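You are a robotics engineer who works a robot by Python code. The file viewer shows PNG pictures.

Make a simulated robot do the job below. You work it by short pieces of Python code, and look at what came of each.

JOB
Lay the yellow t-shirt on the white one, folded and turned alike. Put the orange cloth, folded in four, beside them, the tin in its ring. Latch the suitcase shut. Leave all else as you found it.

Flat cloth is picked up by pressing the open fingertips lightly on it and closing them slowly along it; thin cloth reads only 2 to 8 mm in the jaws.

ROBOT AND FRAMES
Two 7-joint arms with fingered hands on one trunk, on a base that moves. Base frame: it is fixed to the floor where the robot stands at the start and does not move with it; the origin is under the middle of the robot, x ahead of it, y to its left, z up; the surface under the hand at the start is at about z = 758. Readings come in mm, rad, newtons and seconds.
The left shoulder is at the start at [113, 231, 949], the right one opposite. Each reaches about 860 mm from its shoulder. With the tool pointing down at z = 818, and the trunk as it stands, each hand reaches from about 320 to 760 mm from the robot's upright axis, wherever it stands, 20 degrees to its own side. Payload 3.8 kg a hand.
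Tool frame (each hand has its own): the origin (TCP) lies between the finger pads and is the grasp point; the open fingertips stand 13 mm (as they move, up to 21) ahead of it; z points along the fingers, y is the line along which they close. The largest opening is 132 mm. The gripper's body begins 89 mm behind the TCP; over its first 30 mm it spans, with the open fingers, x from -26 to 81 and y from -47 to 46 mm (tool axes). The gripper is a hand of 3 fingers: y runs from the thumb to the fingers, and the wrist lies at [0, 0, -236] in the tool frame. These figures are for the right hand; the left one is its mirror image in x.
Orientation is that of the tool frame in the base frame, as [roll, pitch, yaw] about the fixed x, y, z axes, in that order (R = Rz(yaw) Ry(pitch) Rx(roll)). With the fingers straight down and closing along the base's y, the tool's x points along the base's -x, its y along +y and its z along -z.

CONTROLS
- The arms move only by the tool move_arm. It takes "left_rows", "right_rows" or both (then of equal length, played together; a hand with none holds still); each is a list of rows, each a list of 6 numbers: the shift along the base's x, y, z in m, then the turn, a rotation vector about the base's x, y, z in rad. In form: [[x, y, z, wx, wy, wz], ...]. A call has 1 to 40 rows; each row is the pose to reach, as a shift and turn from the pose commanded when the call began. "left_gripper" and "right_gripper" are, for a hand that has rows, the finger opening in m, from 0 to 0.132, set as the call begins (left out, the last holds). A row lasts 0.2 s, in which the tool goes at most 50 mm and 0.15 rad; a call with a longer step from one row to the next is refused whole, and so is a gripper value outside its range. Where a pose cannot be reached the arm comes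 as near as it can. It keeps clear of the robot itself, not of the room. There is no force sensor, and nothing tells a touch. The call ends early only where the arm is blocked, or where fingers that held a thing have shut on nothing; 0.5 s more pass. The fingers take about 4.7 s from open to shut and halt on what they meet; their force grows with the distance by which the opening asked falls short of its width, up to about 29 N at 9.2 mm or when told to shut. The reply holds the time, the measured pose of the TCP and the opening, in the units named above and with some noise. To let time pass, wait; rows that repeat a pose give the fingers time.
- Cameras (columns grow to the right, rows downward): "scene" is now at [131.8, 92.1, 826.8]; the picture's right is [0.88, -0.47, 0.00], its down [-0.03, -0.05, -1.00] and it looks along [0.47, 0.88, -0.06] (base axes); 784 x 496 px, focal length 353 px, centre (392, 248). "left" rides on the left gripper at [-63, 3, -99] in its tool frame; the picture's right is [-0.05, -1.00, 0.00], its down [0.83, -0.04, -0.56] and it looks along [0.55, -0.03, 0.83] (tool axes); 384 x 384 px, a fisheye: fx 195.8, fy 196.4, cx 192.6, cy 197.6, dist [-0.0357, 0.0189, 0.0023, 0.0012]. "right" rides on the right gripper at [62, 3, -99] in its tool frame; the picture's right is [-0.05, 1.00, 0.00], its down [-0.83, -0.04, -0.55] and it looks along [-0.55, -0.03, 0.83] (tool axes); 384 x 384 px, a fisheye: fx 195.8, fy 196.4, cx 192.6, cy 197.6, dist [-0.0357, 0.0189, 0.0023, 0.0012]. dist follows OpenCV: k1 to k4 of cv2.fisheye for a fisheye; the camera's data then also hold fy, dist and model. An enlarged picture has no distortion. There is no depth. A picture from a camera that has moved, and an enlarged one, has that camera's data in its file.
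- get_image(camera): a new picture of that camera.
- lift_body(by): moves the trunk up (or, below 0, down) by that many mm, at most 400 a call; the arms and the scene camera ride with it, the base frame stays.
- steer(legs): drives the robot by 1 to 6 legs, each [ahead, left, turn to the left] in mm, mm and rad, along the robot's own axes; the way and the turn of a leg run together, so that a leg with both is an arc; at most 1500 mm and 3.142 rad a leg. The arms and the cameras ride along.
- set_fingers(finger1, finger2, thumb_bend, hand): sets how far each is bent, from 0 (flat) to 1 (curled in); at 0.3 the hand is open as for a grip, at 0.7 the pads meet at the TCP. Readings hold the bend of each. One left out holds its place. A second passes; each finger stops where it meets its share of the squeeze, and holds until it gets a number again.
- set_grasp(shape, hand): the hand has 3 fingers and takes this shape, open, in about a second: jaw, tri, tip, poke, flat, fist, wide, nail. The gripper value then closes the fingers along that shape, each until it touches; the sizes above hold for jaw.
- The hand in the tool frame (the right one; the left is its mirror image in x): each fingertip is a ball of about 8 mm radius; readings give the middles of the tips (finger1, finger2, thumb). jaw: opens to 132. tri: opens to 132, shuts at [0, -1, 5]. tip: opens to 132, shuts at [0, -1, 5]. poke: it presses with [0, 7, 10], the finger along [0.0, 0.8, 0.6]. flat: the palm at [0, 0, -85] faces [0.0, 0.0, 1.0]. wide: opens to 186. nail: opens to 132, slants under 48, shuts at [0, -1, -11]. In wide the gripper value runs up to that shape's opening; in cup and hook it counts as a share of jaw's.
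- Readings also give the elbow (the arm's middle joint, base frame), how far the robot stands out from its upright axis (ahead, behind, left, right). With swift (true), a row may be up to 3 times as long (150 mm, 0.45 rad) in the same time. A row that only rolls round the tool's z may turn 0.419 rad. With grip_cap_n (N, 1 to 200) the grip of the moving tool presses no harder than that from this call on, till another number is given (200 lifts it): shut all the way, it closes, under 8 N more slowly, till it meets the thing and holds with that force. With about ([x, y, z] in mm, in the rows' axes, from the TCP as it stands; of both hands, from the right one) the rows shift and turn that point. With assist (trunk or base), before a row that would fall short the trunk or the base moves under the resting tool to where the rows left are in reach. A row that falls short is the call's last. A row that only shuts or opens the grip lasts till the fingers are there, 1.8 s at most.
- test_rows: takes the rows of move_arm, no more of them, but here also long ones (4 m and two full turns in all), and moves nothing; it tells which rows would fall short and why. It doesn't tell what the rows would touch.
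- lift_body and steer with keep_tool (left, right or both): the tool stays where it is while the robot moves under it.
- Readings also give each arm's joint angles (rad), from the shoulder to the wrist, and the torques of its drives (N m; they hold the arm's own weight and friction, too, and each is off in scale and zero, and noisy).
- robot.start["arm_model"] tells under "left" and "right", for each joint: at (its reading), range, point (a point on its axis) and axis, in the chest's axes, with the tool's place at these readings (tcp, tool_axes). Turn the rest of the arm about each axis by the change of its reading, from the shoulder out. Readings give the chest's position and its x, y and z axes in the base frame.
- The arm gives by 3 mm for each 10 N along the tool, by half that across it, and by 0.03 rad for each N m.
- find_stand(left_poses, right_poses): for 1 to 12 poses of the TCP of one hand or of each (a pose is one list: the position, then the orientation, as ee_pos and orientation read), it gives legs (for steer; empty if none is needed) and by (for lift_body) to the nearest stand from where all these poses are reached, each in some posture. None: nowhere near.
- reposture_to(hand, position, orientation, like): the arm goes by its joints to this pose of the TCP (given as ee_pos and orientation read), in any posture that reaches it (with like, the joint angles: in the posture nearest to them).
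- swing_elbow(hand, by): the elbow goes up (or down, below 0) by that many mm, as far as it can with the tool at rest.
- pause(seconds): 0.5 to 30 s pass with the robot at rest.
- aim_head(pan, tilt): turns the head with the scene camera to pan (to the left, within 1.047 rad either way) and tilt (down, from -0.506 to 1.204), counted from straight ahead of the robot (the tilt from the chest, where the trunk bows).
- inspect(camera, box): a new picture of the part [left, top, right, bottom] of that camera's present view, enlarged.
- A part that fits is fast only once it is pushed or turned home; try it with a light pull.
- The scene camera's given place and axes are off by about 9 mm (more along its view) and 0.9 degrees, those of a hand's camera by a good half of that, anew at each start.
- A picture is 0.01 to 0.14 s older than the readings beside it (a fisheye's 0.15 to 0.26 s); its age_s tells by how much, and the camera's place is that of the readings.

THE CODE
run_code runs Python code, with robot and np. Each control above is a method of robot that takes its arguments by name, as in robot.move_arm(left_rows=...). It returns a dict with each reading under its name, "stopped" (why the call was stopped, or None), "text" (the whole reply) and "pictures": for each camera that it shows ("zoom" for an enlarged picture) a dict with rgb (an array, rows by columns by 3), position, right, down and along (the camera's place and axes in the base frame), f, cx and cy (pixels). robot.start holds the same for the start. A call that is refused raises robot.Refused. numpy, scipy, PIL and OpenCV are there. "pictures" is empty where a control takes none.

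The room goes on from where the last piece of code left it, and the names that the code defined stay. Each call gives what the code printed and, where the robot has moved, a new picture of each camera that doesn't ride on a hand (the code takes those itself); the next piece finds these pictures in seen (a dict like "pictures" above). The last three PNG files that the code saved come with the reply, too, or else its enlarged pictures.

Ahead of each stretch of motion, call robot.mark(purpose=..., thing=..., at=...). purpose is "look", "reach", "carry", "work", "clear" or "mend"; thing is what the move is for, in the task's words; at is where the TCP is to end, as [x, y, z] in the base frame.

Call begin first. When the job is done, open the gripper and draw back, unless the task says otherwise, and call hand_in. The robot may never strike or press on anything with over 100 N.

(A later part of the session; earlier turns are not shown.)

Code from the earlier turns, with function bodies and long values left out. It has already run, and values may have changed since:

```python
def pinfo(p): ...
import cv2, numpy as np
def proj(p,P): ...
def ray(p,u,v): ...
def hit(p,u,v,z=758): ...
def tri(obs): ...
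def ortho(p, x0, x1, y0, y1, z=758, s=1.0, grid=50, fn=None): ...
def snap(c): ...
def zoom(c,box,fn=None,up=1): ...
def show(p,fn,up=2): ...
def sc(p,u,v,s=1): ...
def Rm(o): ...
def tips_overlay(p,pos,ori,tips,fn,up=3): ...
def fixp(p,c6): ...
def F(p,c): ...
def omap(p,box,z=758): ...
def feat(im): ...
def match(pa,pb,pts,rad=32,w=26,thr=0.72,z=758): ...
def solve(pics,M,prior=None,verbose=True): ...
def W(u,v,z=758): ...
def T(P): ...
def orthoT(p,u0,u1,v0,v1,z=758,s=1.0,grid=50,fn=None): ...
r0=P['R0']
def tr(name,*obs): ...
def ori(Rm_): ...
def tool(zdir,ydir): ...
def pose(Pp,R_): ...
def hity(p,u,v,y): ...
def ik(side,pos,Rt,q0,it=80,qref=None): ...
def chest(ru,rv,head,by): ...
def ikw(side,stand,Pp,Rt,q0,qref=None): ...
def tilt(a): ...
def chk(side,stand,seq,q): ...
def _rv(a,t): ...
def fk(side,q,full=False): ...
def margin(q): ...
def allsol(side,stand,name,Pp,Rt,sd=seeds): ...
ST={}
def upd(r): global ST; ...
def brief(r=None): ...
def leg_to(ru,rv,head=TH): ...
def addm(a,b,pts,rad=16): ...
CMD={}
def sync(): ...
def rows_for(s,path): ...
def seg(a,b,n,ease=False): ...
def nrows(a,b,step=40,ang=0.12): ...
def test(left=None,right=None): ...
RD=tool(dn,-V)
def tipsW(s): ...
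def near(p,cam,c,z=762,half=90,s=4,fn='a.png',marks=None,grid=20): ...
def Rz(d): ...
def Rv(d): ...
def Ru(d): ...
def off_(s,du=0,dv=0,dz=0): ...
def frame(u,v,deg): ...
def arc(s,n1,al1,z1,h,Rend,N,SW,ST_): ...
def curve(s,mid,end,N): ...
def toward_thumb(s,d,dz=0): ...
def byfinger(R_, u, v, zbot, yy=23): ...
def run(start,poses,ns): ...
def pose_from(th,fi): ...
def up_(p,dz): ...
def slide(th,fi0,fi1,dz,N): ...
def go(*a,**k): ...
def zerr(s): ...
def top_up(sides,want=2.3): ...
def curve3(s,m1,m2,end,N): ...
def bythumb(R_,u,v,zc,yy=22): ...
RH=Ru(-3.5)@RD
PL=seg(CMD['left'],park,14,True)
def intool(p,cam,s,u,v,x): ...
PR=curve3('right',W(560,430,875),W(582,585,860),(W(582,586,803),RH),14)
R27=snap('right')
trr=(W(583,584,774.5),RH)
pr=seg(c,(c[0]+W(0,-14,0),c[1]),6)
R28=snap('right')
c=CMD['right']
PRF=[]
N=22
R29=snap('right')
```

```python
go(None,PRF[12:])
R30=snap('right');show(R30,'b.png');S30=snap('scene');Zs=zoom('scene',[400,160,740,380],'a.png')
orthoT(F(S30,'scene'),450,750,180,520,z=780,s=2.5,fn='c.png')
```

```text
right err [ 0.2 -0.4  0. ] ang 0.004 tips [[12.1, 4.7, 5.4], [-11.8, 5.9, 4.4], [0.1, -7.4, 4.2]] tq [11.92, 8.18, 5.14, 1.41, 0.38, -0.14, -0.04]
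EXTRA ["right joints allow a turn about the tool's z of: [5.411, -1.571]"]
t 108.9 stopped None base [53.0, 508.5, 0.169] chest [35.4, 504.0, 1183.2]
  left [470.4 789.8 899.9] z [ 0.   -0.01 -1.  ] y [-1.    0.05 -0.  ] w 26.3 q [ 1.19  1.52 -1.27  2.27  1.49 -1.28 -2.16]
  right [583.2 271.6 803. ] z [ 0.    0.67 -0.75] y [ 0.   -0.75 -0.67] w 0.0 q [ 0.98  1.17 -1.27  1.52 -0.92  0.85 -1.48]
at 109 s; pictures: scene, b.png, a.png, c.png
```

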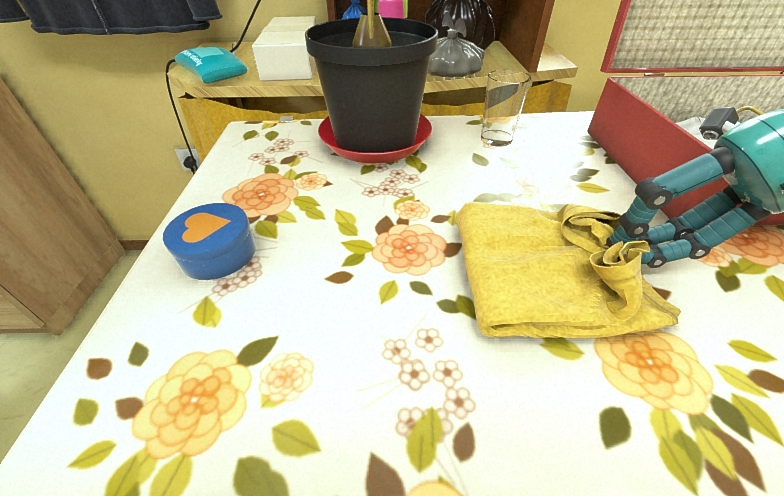

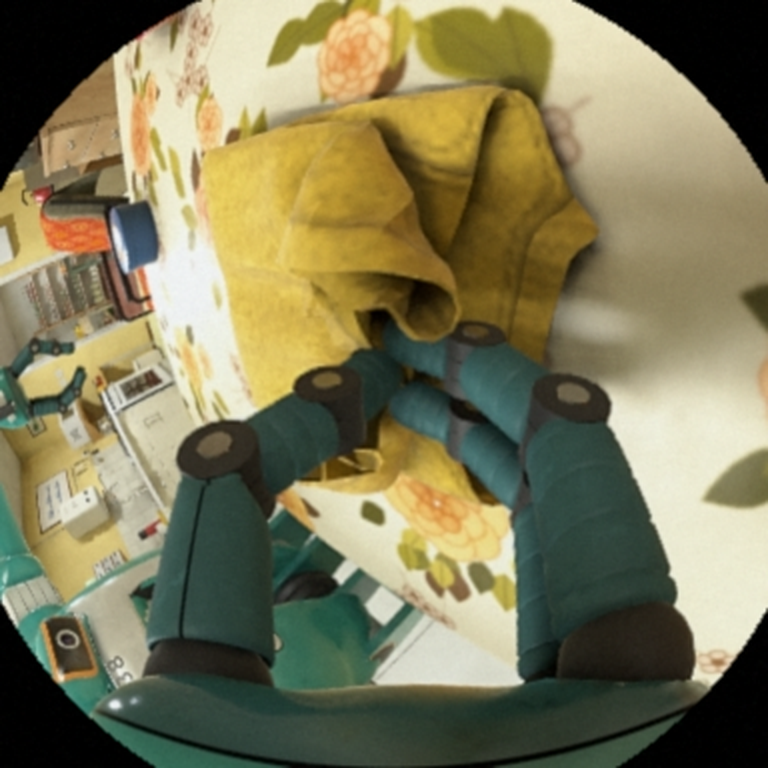

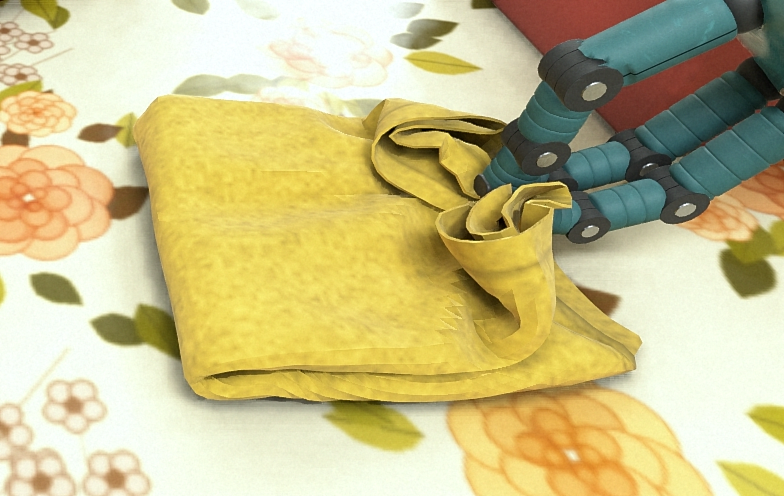

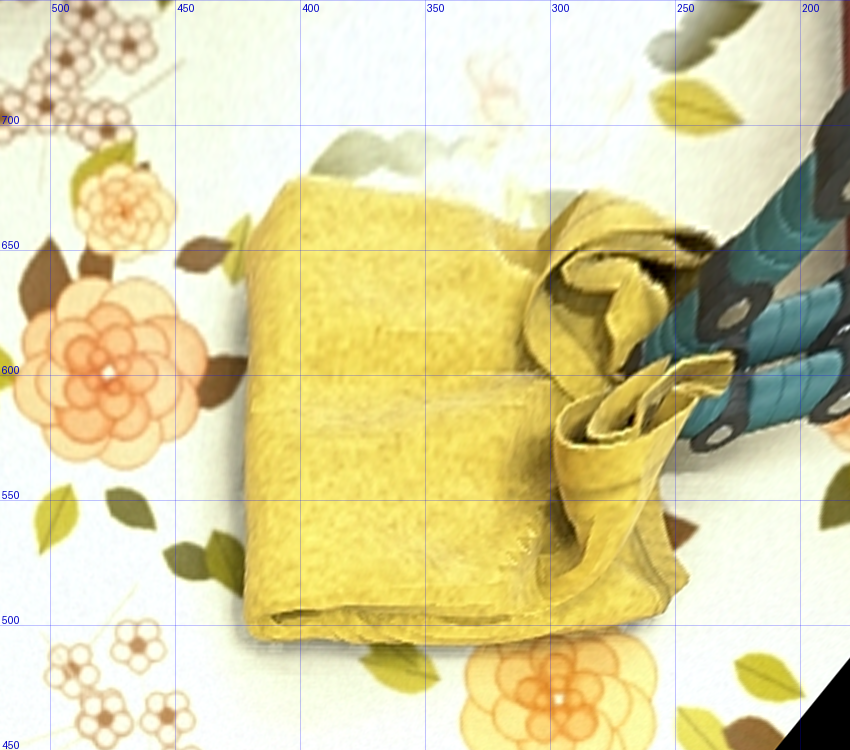

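```python
robot.mark(purpose="clear",thing="yellow t-shirt",at=W(583,225,840).tolist())
fr=T(tipsW('right')[:2].mean(0));print(fr)
Ra=byfinger(Ru(32)@RD,583,fr[1]-8,fr[2]-6,23); Rb=byfinger(Ru(15)@RD,583,fr[1]-62,fr[2]-3,23); Rc=byfinger(Ru(8)@RD,575,fr[1]-70,fr[2]+50,23)
PR=run(CMD['right'],[Ra,Rb,Rc],[5,6,3]);test(None,PR)
go(None,PR,None,30)
R31=snap('right');show(R31,'b.png');S31=snap('scene');Zs=zoom('scene',[400,160,740,380],'a.png')
orthoT(F(S31,'scene'),450,750,180,520,z=780,s=2.5,fn='c.png')
```

```text
[583.4 270.9 795.8]
every row is in reach
right fingertips at the last pose, as now bent (base frame): [[540.0, 317.0, 856.0], [517.0, 312.0, 857.0], [526.0, 327.0, 859.0]]
right err [-0.6 -0.2  0.3] ang 0.002 tips [[12.0, 22.7, 5.0], [-12.2, 23.9, 4.5], [-0.5, -24.0, 4.0]] tq [12.08, 4.75, 5.32, -0.26, 0.13, -0.11, -0.1]
EXTRA ["right joints allow a turn about the tool's z of: [3.84, -2.094]"]
t 112.7 stopped None base [52.9, 508.5, 0.169] chest [35.2, 504.2, 1183.3]
  left [470.3 790.  899.8] z [ 0.   -0.01 -1.  ] y [-1.    0.05 -0.  ] w 26.3 q [ 1.19  1.52 -1.27  2.27  1.49 -1.28 -2.16]
  right [574.4 222.7 862.3] z [ 0.    0.14 -0.99] y [-0.   -0.99 -0.14] w 30.5 q [ 1.44  1.27 -1.6   1.82 -1.46  1.05 -0.77]
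at 113 s; pictures: scene, b.png, a.png, c.png
```

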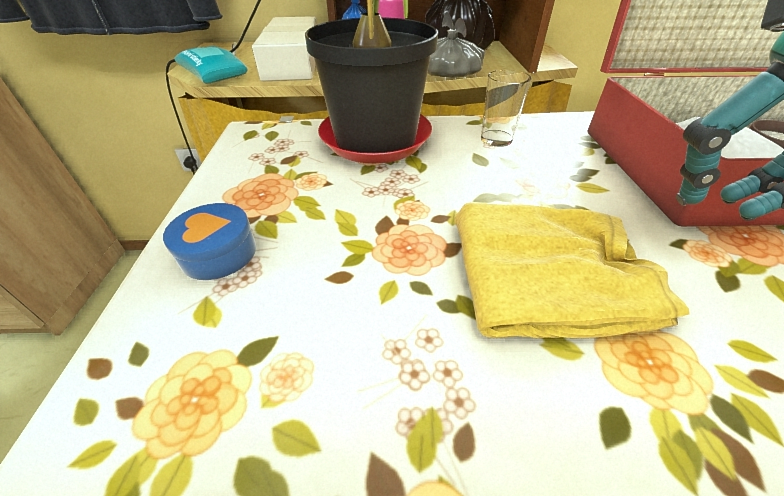

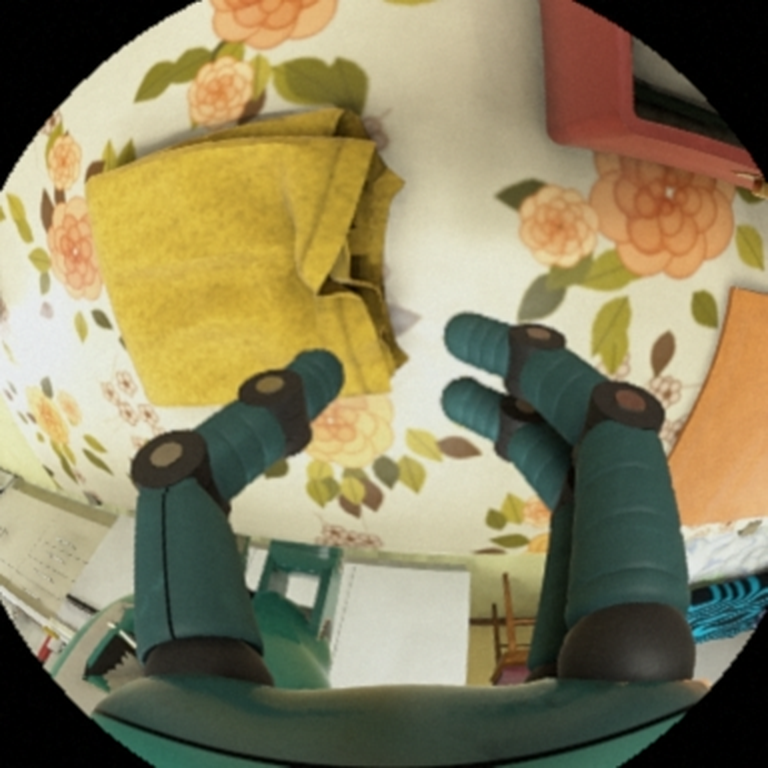

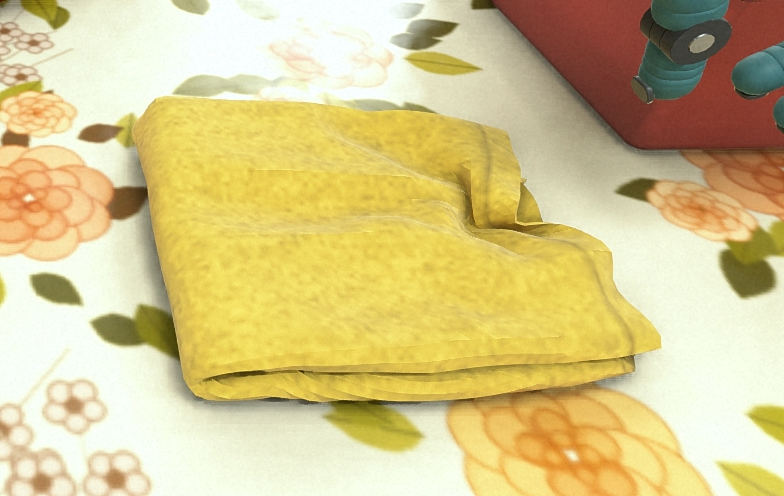

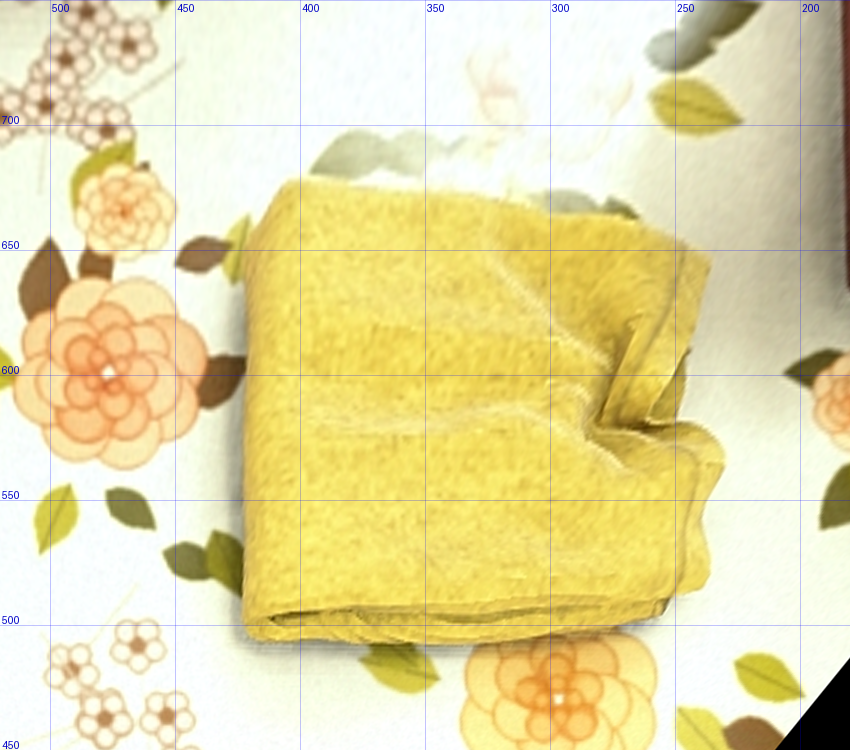

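```python
RLp=Rv(7)@Ru(-5)@RD; RRp=Rv(-7)@Ru(-5)@RD
tl=(W(529,403,822),RLp); trr=(W(637,403,822),RRp)
PL=curve3('left',W(470,650,900),W(520,430,900),tl,16)
PR=curve3('right',W(640,260,880),W(645,400,880),trr,16)
test(PL,PR)
test(PL+[up_(tl,-45),up_(tl,100),up_(tl,215)],PR+[up_(trr,-45),up_(trr,100),up_(trr,215)])
```

```text
every row is in reach
left fingertips at the last pose, as now bent (base frame): [[444.0, 466.0, 817.0], [467.0, 470.0, 820.0], [448.0, 510.0, 816.0]]
right fingertips at the last pose, as now bent (base frame): [[573.0, 487.0, 817.0], [549.0, 482.0, 820.0], [552.0, 531.0, 816.0]]
every row is in reach
left fingertips at the last pose, as now bent (base frame): [[444.0, 466.0, 1032.0], [467.0, 470.0, 1035.0], [448.0, 510.0, 1031.0]]
right fingertips at the last pose, as now bent (base frame): [[573.0, 487.0, 1032.0], [549.0, 482.0, 1035.0], [552.0, 531.0, 1031.0]]
at 113 s; pictures: scene
```

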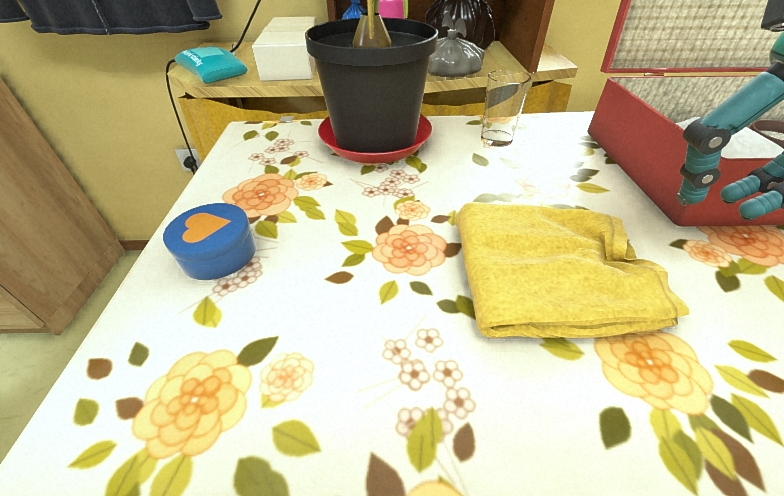

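```python
robot.mark(purpose="reach",thing="yellow t-shirt",at=W(637,403,780).tolist())
go(PL,PR,44,44)
L32=snap('left');R32=snap('right')
near(L32,'left',(540,400),z=770,fn='a.png',marks=tipsW('left'));near(R32,'right',(625,400),z=770,fn='b.png',marks=tipsW('right'))
Zs=zoom('scene',[400,140,700,380],'c.png')
```

```text
left err [-0.2 -0.4 -0.1] ang 0.004 tips [[-12.2, 30.5, 4.6], [12.4, 30.3, 4.7], [0.1, -31.0, 3.7]] tq [20.11, 4.82, 6.05, 2.15, -0.16, 0.29, 0.07]
right err [-0.1 -0.4 -0.1] ang 0.004 tips [[12.1, 30.3, 4.3], [-11.8, 30.1, 5.1], [-0.4, -30.4, 4.1]] tq [16.23, 3.94, 4.48, -0.66, -0.03, 0.02, -0.1]
EXTRA ["left joints allow a turn about the tool's z of: [3.142, -3.665]", "right joints allow a turn about the tool's z of: [3.665, -2.269]"]
t 116.3 stopped None base [53.0, 508.5, 0.169] chest [35.7, 504.0, 1183.0]
  left [528.8 402.6 821.9] z [ 0.12 -0.09 -0.99] y [-0.01 -1.    0.08] w 44.0 q [ 1.33  0.3  -1.32  1.6   1.1  -1.44 -0.01]
  right [636.9 402.6 821.9] z [-0.12 -0.09 -0.99] y [ 0.01 -1.    0.09] w 44.2 q [ 1.56  0.51 -1.62  1.18 -1.44  1.34 -0.63]
at 116 s; pictures: scene, a.png, b.png, c.png
```

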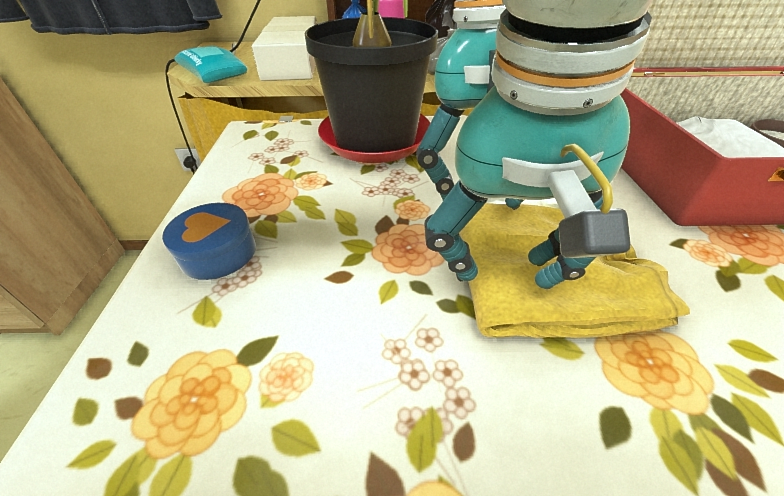

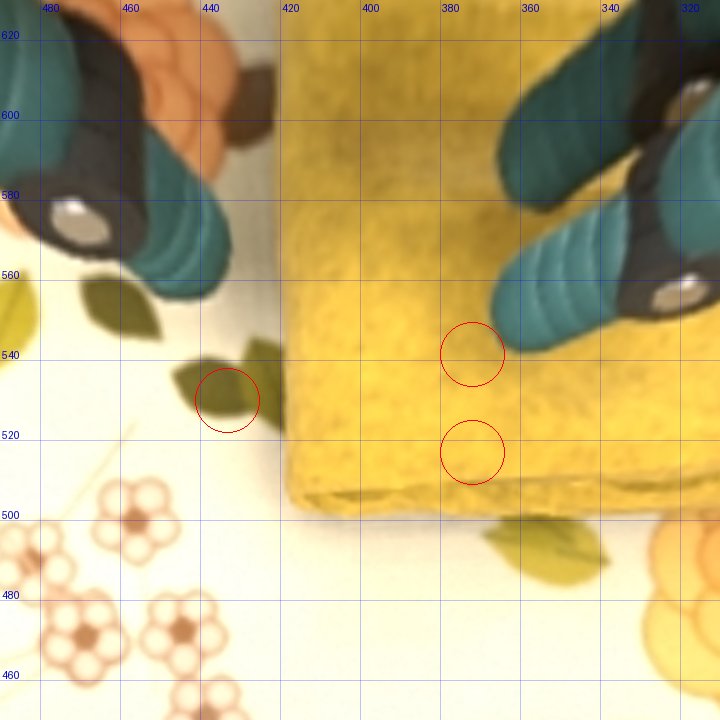

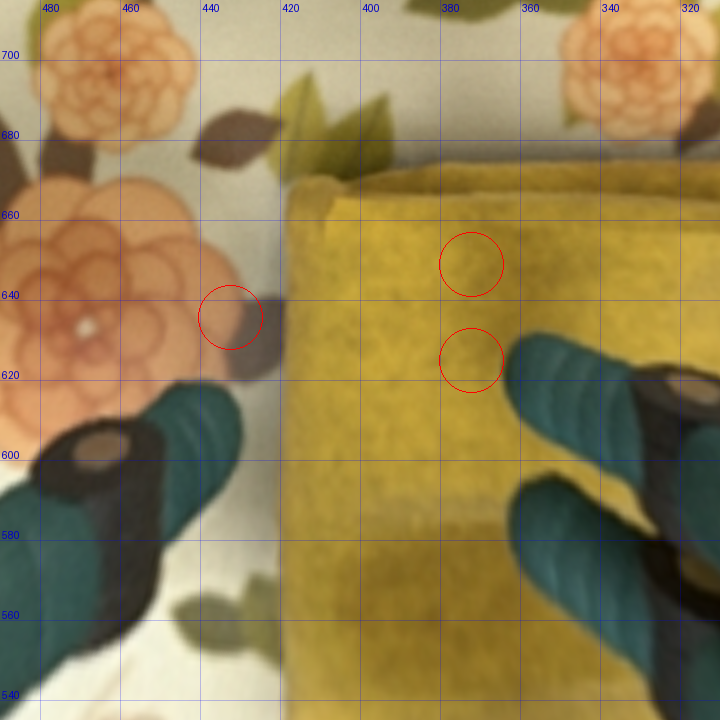

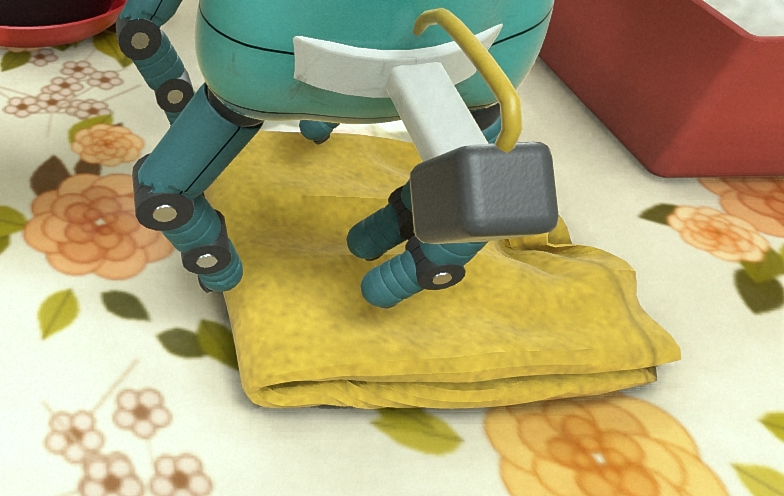

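```python
tl=(W(532,401,776),RLp); trr=(W(639,401,779),RRp)
go(run(CMD['left'],[up_(tl,14),tl],[2,3]),run(CMD['right'],[up_(trr,14),trr],[2,3]))
top_up(['left','right'],2.0)
print(zerr('left'),zerr('right'))
L33=snap('left');R33=snap('right');show(L33,'a.png');show(R33,'b.png')
```

```text
left err [ 0.1 -0.2  0.5] ang 0.006 tips [[-11.4, 29.4, 5.0], [12.4, 30.3, 4.7], [0.1, -31.0, 3.7]] tq [17.78, 3.85, 4.93, 2.13, 0.07, 0.17, 0.08]
right err [-0.2  0.6  1. ] ang 0.004 tips [[12.1, 30.3, 4.3], [-11.8, 30.1, 5.1], [-0.4, -30.4, 4.1]] tq [15.25, 3.4, 3.67, -0.39, -0.06, -0.05, -0.03]
EXTRA ["left joints allow a turn about the tool's z of: [3.142, -3.665]", "right joints allow a turn about the tool's z of: [3.665, -2.269]"]
t 117.7 stopped None base [52.9, 508.5, 0.169] chest [35.2, 504.1, 1183.1]
  left [532.1 400.8 776.5] z [ 0.12 -0.09 -0.99] y [-0.02 -1.    0.09] w 44.0 q [ 1.27  0.26 -1.36  1.51  1.03 -1.36 -0.05]
  right [638.8 401.6 780. ] z [-0.12 -0.09 -0.99] y [ 0.01 -1.    0.09] w 44.5 q [ 1.49  0.45 -1.64  1.08 -1.47  1.29 -0.67]
EXTRA ["left joints allow a turn about the tool's z of: [3.142, -3.665]", "right joints allow a turn about the tool's z of: [3.665, -2.269]"]
{'left': (np.float64(774.0), np.float64(2.0)), 'right': (np.float64(777.5), np.float64(1.2))}
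2.0 1.2000000000000455
at 118 s; pictures: scene, a.png, b.png
```

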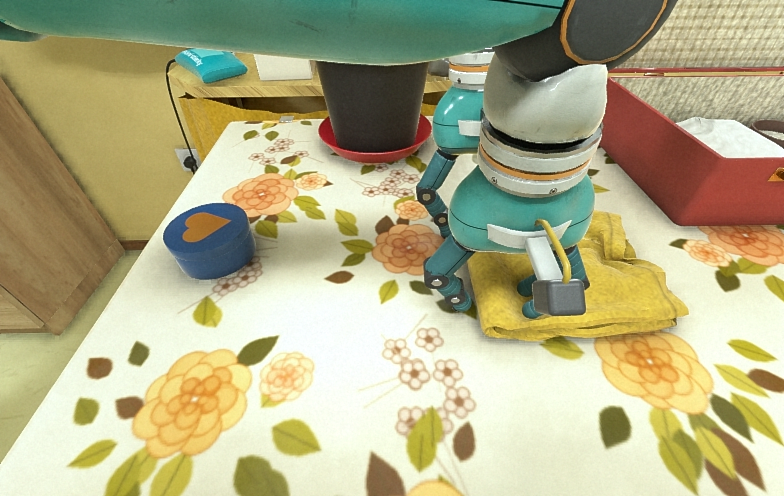

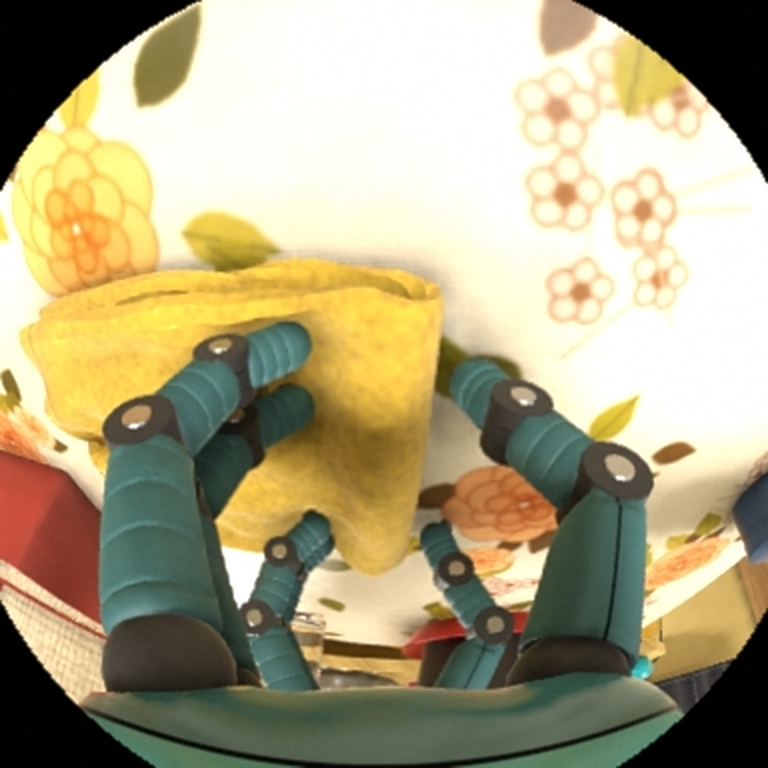

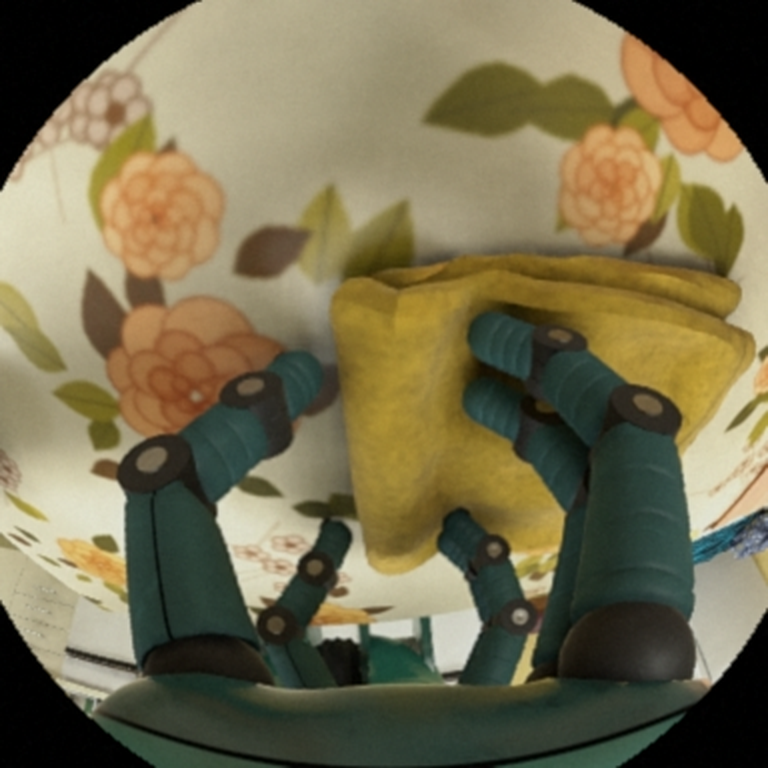

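```python
pl=seg(CMD['left'],off_('left',dv=-17,dz=-0.5),8); pr=seg(CMD['right'],off_('right',dv=-17,dz=-1.0),8)
go(pl+pl[-1:],pr+pr[-1:],0,0)
L34=snap('left');R34=snap('right');show(L34,'a.png');show(R34,'b.png')
Zs=zoom('scene',[420,200,700,380],'c.png')
```

```text
left err [ 0.1 -1.   3.6] ang 0.007 tips [[-11.2, 12.2, 3.9], [11.7, 8.6, 6.4], [0.1, -14.1, 4.0]] tq [16.15, 2.32, 3.17, 1.53, 0.33, 0.02, 0.13]
right err [0.3 0.7 3.4] ang 0.003 tips [[11.5, 13.4, 4.8], [-11.7, 10.0, 5.9], [0.0, -12.3, 5.1]] tq [13.16, 3.81, 2.36, -0.01, -0.26, -0.48, -0.01]
EXTRA ["left joints allow a turn about the tool's z of: [3.142, -3.665]", "right joints allow a turn about the tool's z of: [3.665, -2.269]"]
t 120.6 stopped None base [53.0, 508.4, 0.169] chest [34.8, 504.2, 1182.9]
  left [532.1 383.  777.1] z [ 0.12 -0.09 -0.99] y [-0.02 -1.    0.09] w 8.1 q [ 1.28  0.21 -1.36  1.45  1.03 -1.36 -0.06]
  right [639.3 384.7 779.9] z [-0.12 -0.09 -0.99] y [ 0.01 -1.    0.09] w 3.9 q [ 1.48  0.5  -1.65  1.11 -1.48  1.28 -0.68]
at 121 s; pictures: scene, a.png, b.png, c.png
```

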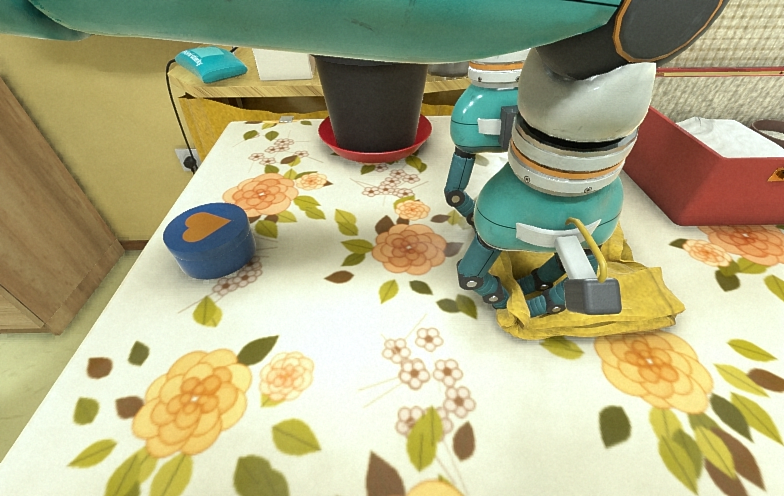

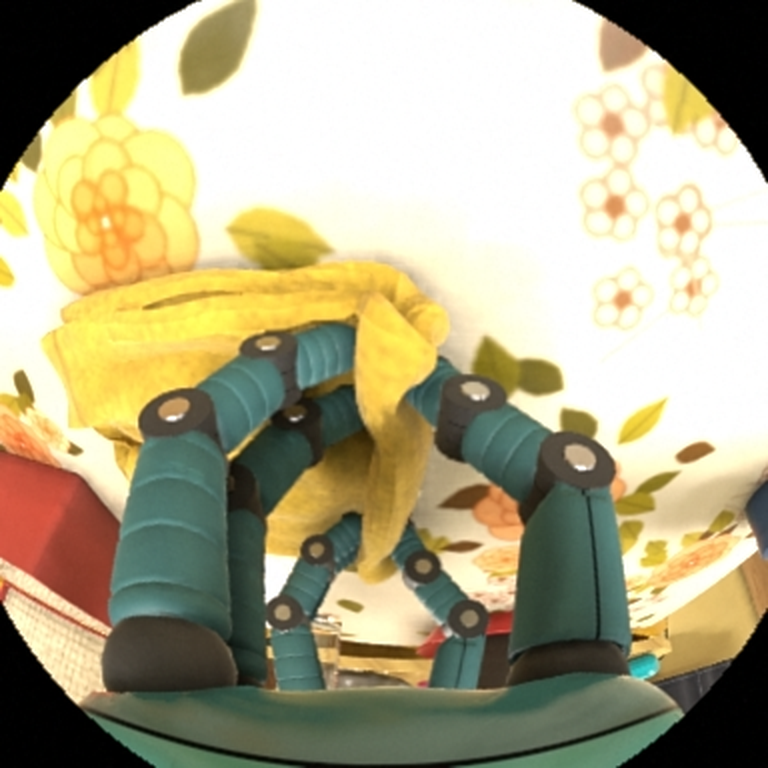

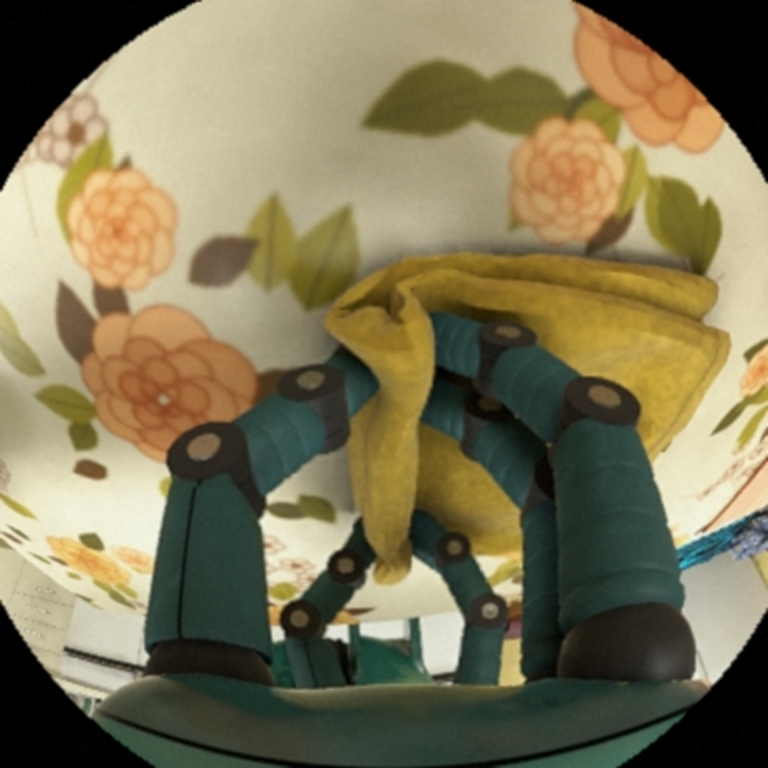

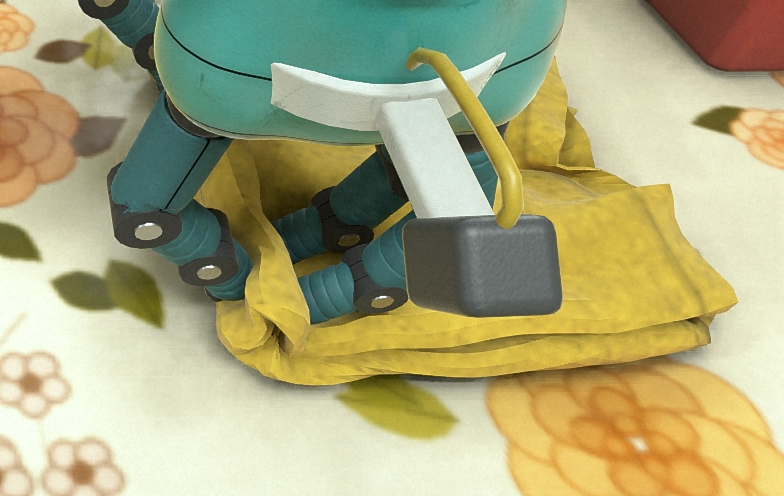

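```python
robot.mark(purpose="carry",thing="yellow t-shirt",at=W(715,0,830).tolist())
G0={s:CMD[s] for s in CMD}; C0=(G0['left'][0]+G0['right'][0])/2; print(T(C0))
def pair(C,Rot_):
    return {s:(C+Rot_@(G0[s][0]-C0),Rot_@G0[s][1]) for s in G0}
def pairpath(Cs,Rs):
    ps=[pair(c,r) for c,r in zip(Cs,Rs)]; return [p['left'] for p in ps],[p['right'] for p in ps]
dz=[5,13,26,44,66,90,115,140,165,188,205]
PL,PR=pairpath([C0+W(0,-0.12*d,d) for d in dz],[Ru(5*d/205) for d in dz])
test(PL,PR);go(PL,PR)
L35=snap('left');R35=snap('right');show(L35,'a.png');show(R35,'b.png')
```

```text
[585.5 384.  775. ]
every row is in reach
left fingertips at the last pose, as now bent (base frame): [[452.0, 435.0, 974.0], [475.0, 442.0, 975.0], [460.0, 458.0, 974.0]]
right fingertips at the last pose, as now bent (base frame): [[580.0, 456.0, 976.0], [556.0, 454.0, 978.0], [565.0, 475.0, 977.0]]
left err [ 0.9 -0.4 -0.4] ang 0.002 tips [[-12.4, 9.4, 3.2], [12.3, 6.8, 5.2], [-0.4, -11.3, 4.4]] tq [21.59, 5.74, 6.27, 1.71, 0.05, 0.13, 0.22]
right err [-0.2 -0.  -0.5] ang 0.009 tips [[12.4, 10.5, 3.5], [-12.3, 8.3, 5.0], [0.0, -10.3, 4.7]] tq [16.85, 4.74, 5.87, -0.92, -0.05, 0.02, 0.0]
EXTRA ["left joints allow a turn about the tool's z of: [2.967, -3.142]", "right joints allow a turn about the tool's z of: [4.189, -2.269]"]
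t 123.8 stopped None base [52.9, 508.5, 0.169] chest [35.8, 504.1, 1183.0]
  left [532.9 359.1 978.1] z [ 0.12 -0.   -0.99] y [-0.01 -1.    0.  ] w 7.6 q [ 1.63  0.18 -1.12  1.48  1.33 -1.72 -0.01]
  right [638.8 359.2 981. ] z [-0.12 -0.01 -0.99] y [ 0.02 -1.    0.01] w 3.6 q [ 1.74  0.8  -1.51  1.39 -1.27  1.51 -0.68]
at 124 s; pictures: scene, a.png, b.png
```

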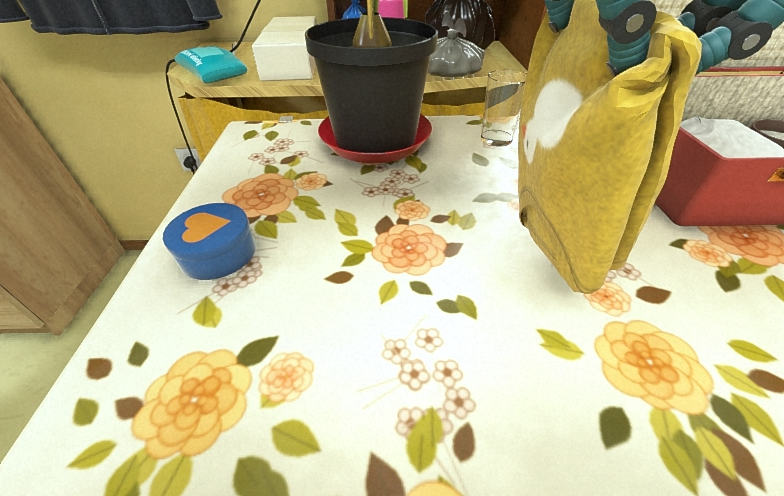

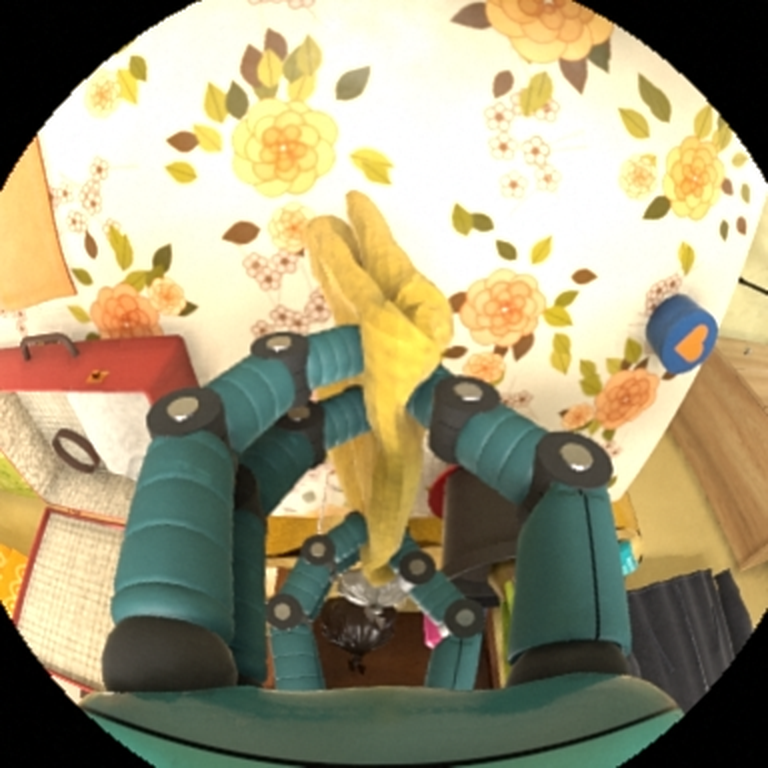

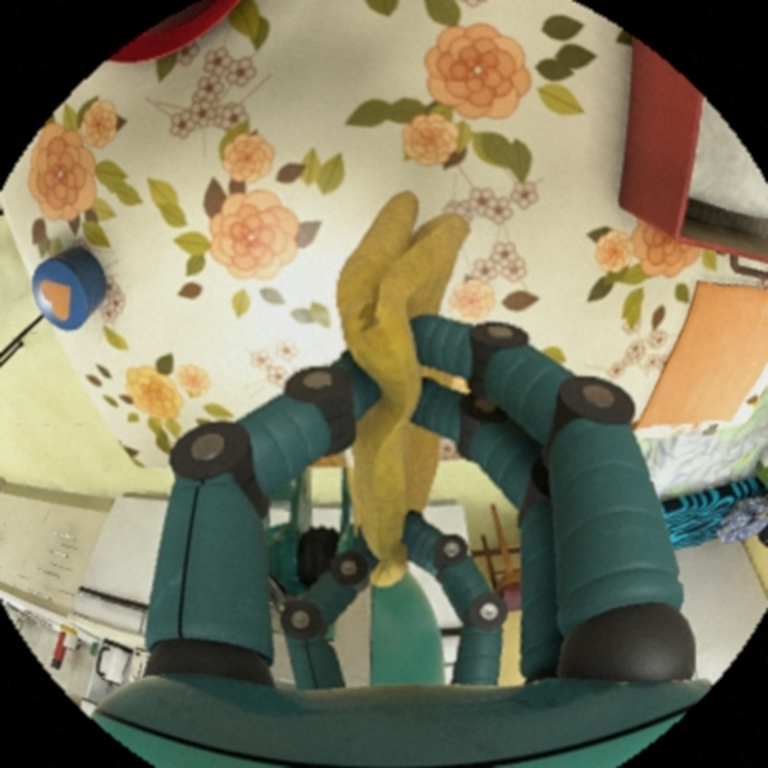

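```python
S35=snap('scene');Zs=zoom('scene',[490,120,730,310],'a.png');Zl=zoom('left',[140,80,240,180],'b.png',2);Zr=zoom('right',[155,80,255,180],'c.png',2)
s35=F(S35,'scene');l35=F(L35,'left');r35=F(R35,'right')
tr('collar near corner',(s35,592,292),(l35,356/2,192/2));tr('hem near corner',(s35,620,275),(l35,311/2,220/2))
tr('collar far corner',(s35,523,215),(r35,412/2,192/2))
```

```text
collar near corner [508.8 341.8 819.5] [1.9 1.9]
hem near corner [527.4 311.8 818.6] [2.7 2.7]
collar far corner [657.2 339.6 776.4] [1.7 1.7]
at 125 s; pictures: a.png, b.png, c.png
```

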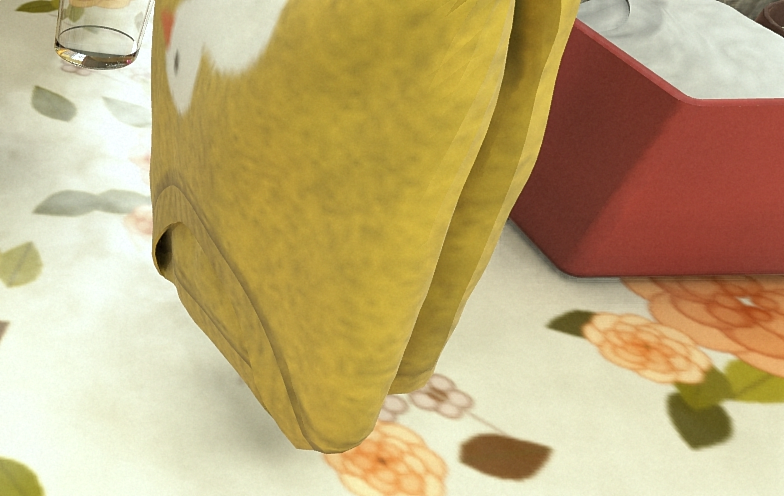

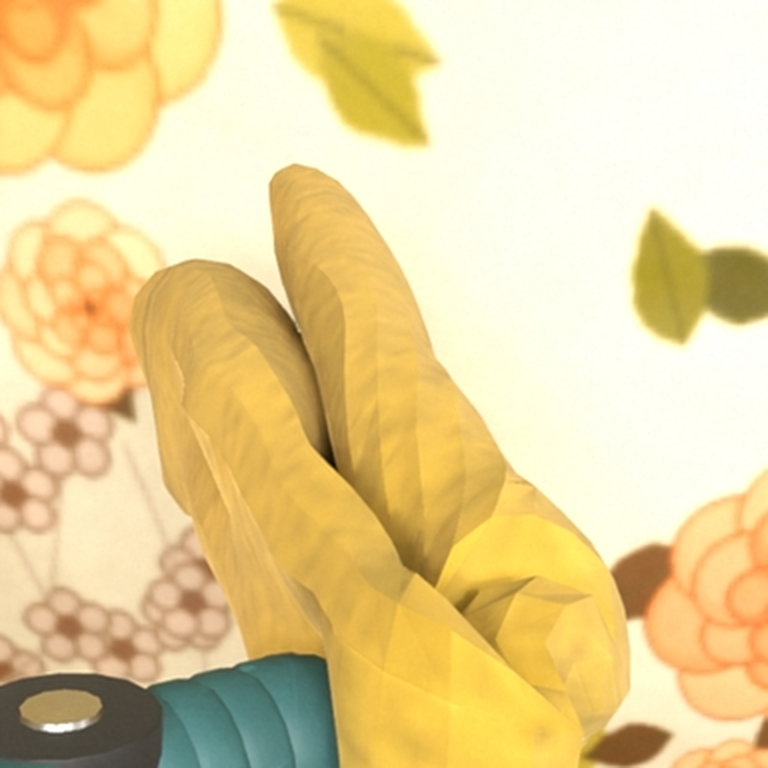

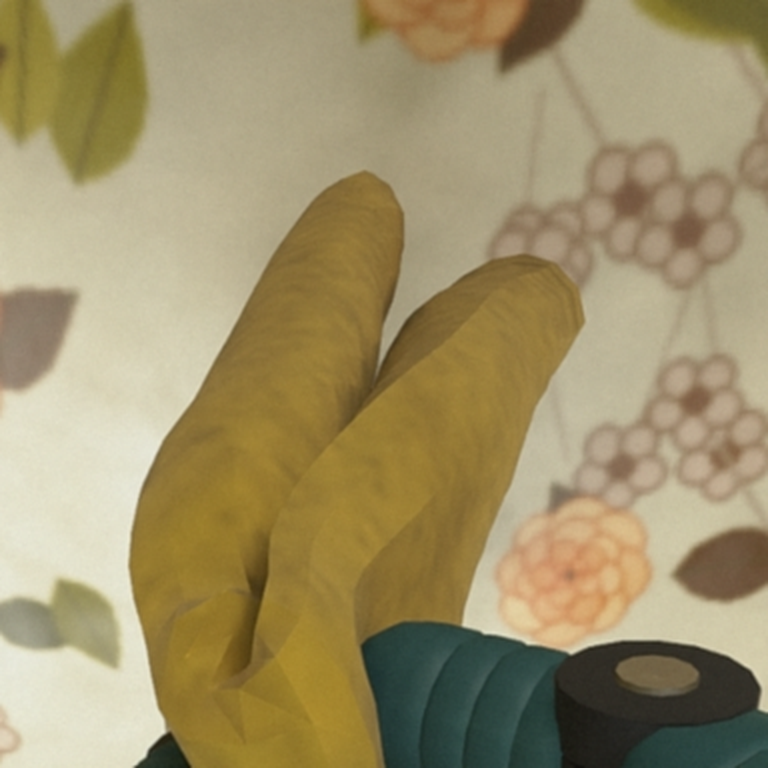

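```python
print('table feet',T(hit(r0,330/2,247/2,0)),T(hit(r0,630/2,190/2,0)),T(hit(r0,690/2,199/2,0)))
Ca=(CMD['left'][0]+CMD['right'][0])/2
N=16; Cs=[];Rs=[]
for i in range(1,N+1):
    t=i/N;k=0.5*t+0.5*(3*t*t-2*t**3)
    Cs.append(Ca+(W(610,491,1045)-Ca)*k); Rs.append(Rv(25*k)@Rz(-90*k)@Ru(5))
PL,PR=pairpath(Cs,Rs);test(PL,PR)
```

```text
table feet [ 433.2 -216.5    0. ] [382.6 698.1   0. ] [409.8 953.8   0. ]
every row is in reach
left fingertips at the last pose, as now bent (base frame): [[498.0, 652.0, 1035.0], [504.0, 629.0, 1037.0], [520.0, 644.0, 1045.0]]
right fingertips at the last pose, as now bent (base frame): [[519.0, 524.0, 1037.0], [515.0, 548.0, 1039.0], [534.0, 539.0, 1047.0]]
at 125 s; pictures: scene
```

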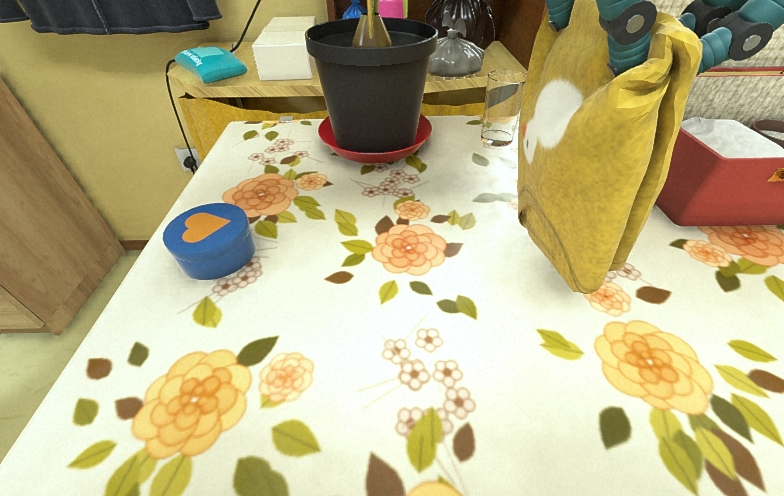

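```python
go(PL,PR,quiet=True)
lg=leg_to(175,50);print(lg)
r=upd(robot.steer(legs=[lg]));brief();print(T([*ST['robot x, y, heading'][:2],0]));sync()
L36=snap('left');R36=snap('right');show(L36,'a.png');show(R36,'b.png');S36=snap('scene')
```

```text
EXTRA ["left joints allow a turn about the tool's z of: [1.396, -4.887]", "right joints allow a turn about the tool's z of: [1.396, -4.538]"]
[35.72659345330752, -441.4748054517103, 0.0055329251994329365]
t 138.5 stopped stopped in leg 1: the robot was blocked; the commanded pose is now the measured one base [141.7, 159.4, 0.175] chest [126.7, 159.1, 1182.7]
  left [ 639.8  191.5 1043.4] z [ 0.42 -0.11 -0.9 ] y [-0.91  0.01 -0.42] w 7.3 q [ 1.6   0.88 -1.14  2.01  1.28 -1.49 -1.69]
  right [ 638.5   85.3 1045.8] z [ 0.41  0.12 -0.9 ] y [-0.91 -0.02 -0.42] w 3.6 q [ 1.97  0.93 -1.58  2.01 -1.7   1.16  1.52]
[167.2 132.4   0. ]
at 139 s; pictures: scene, a.png, b.png
```

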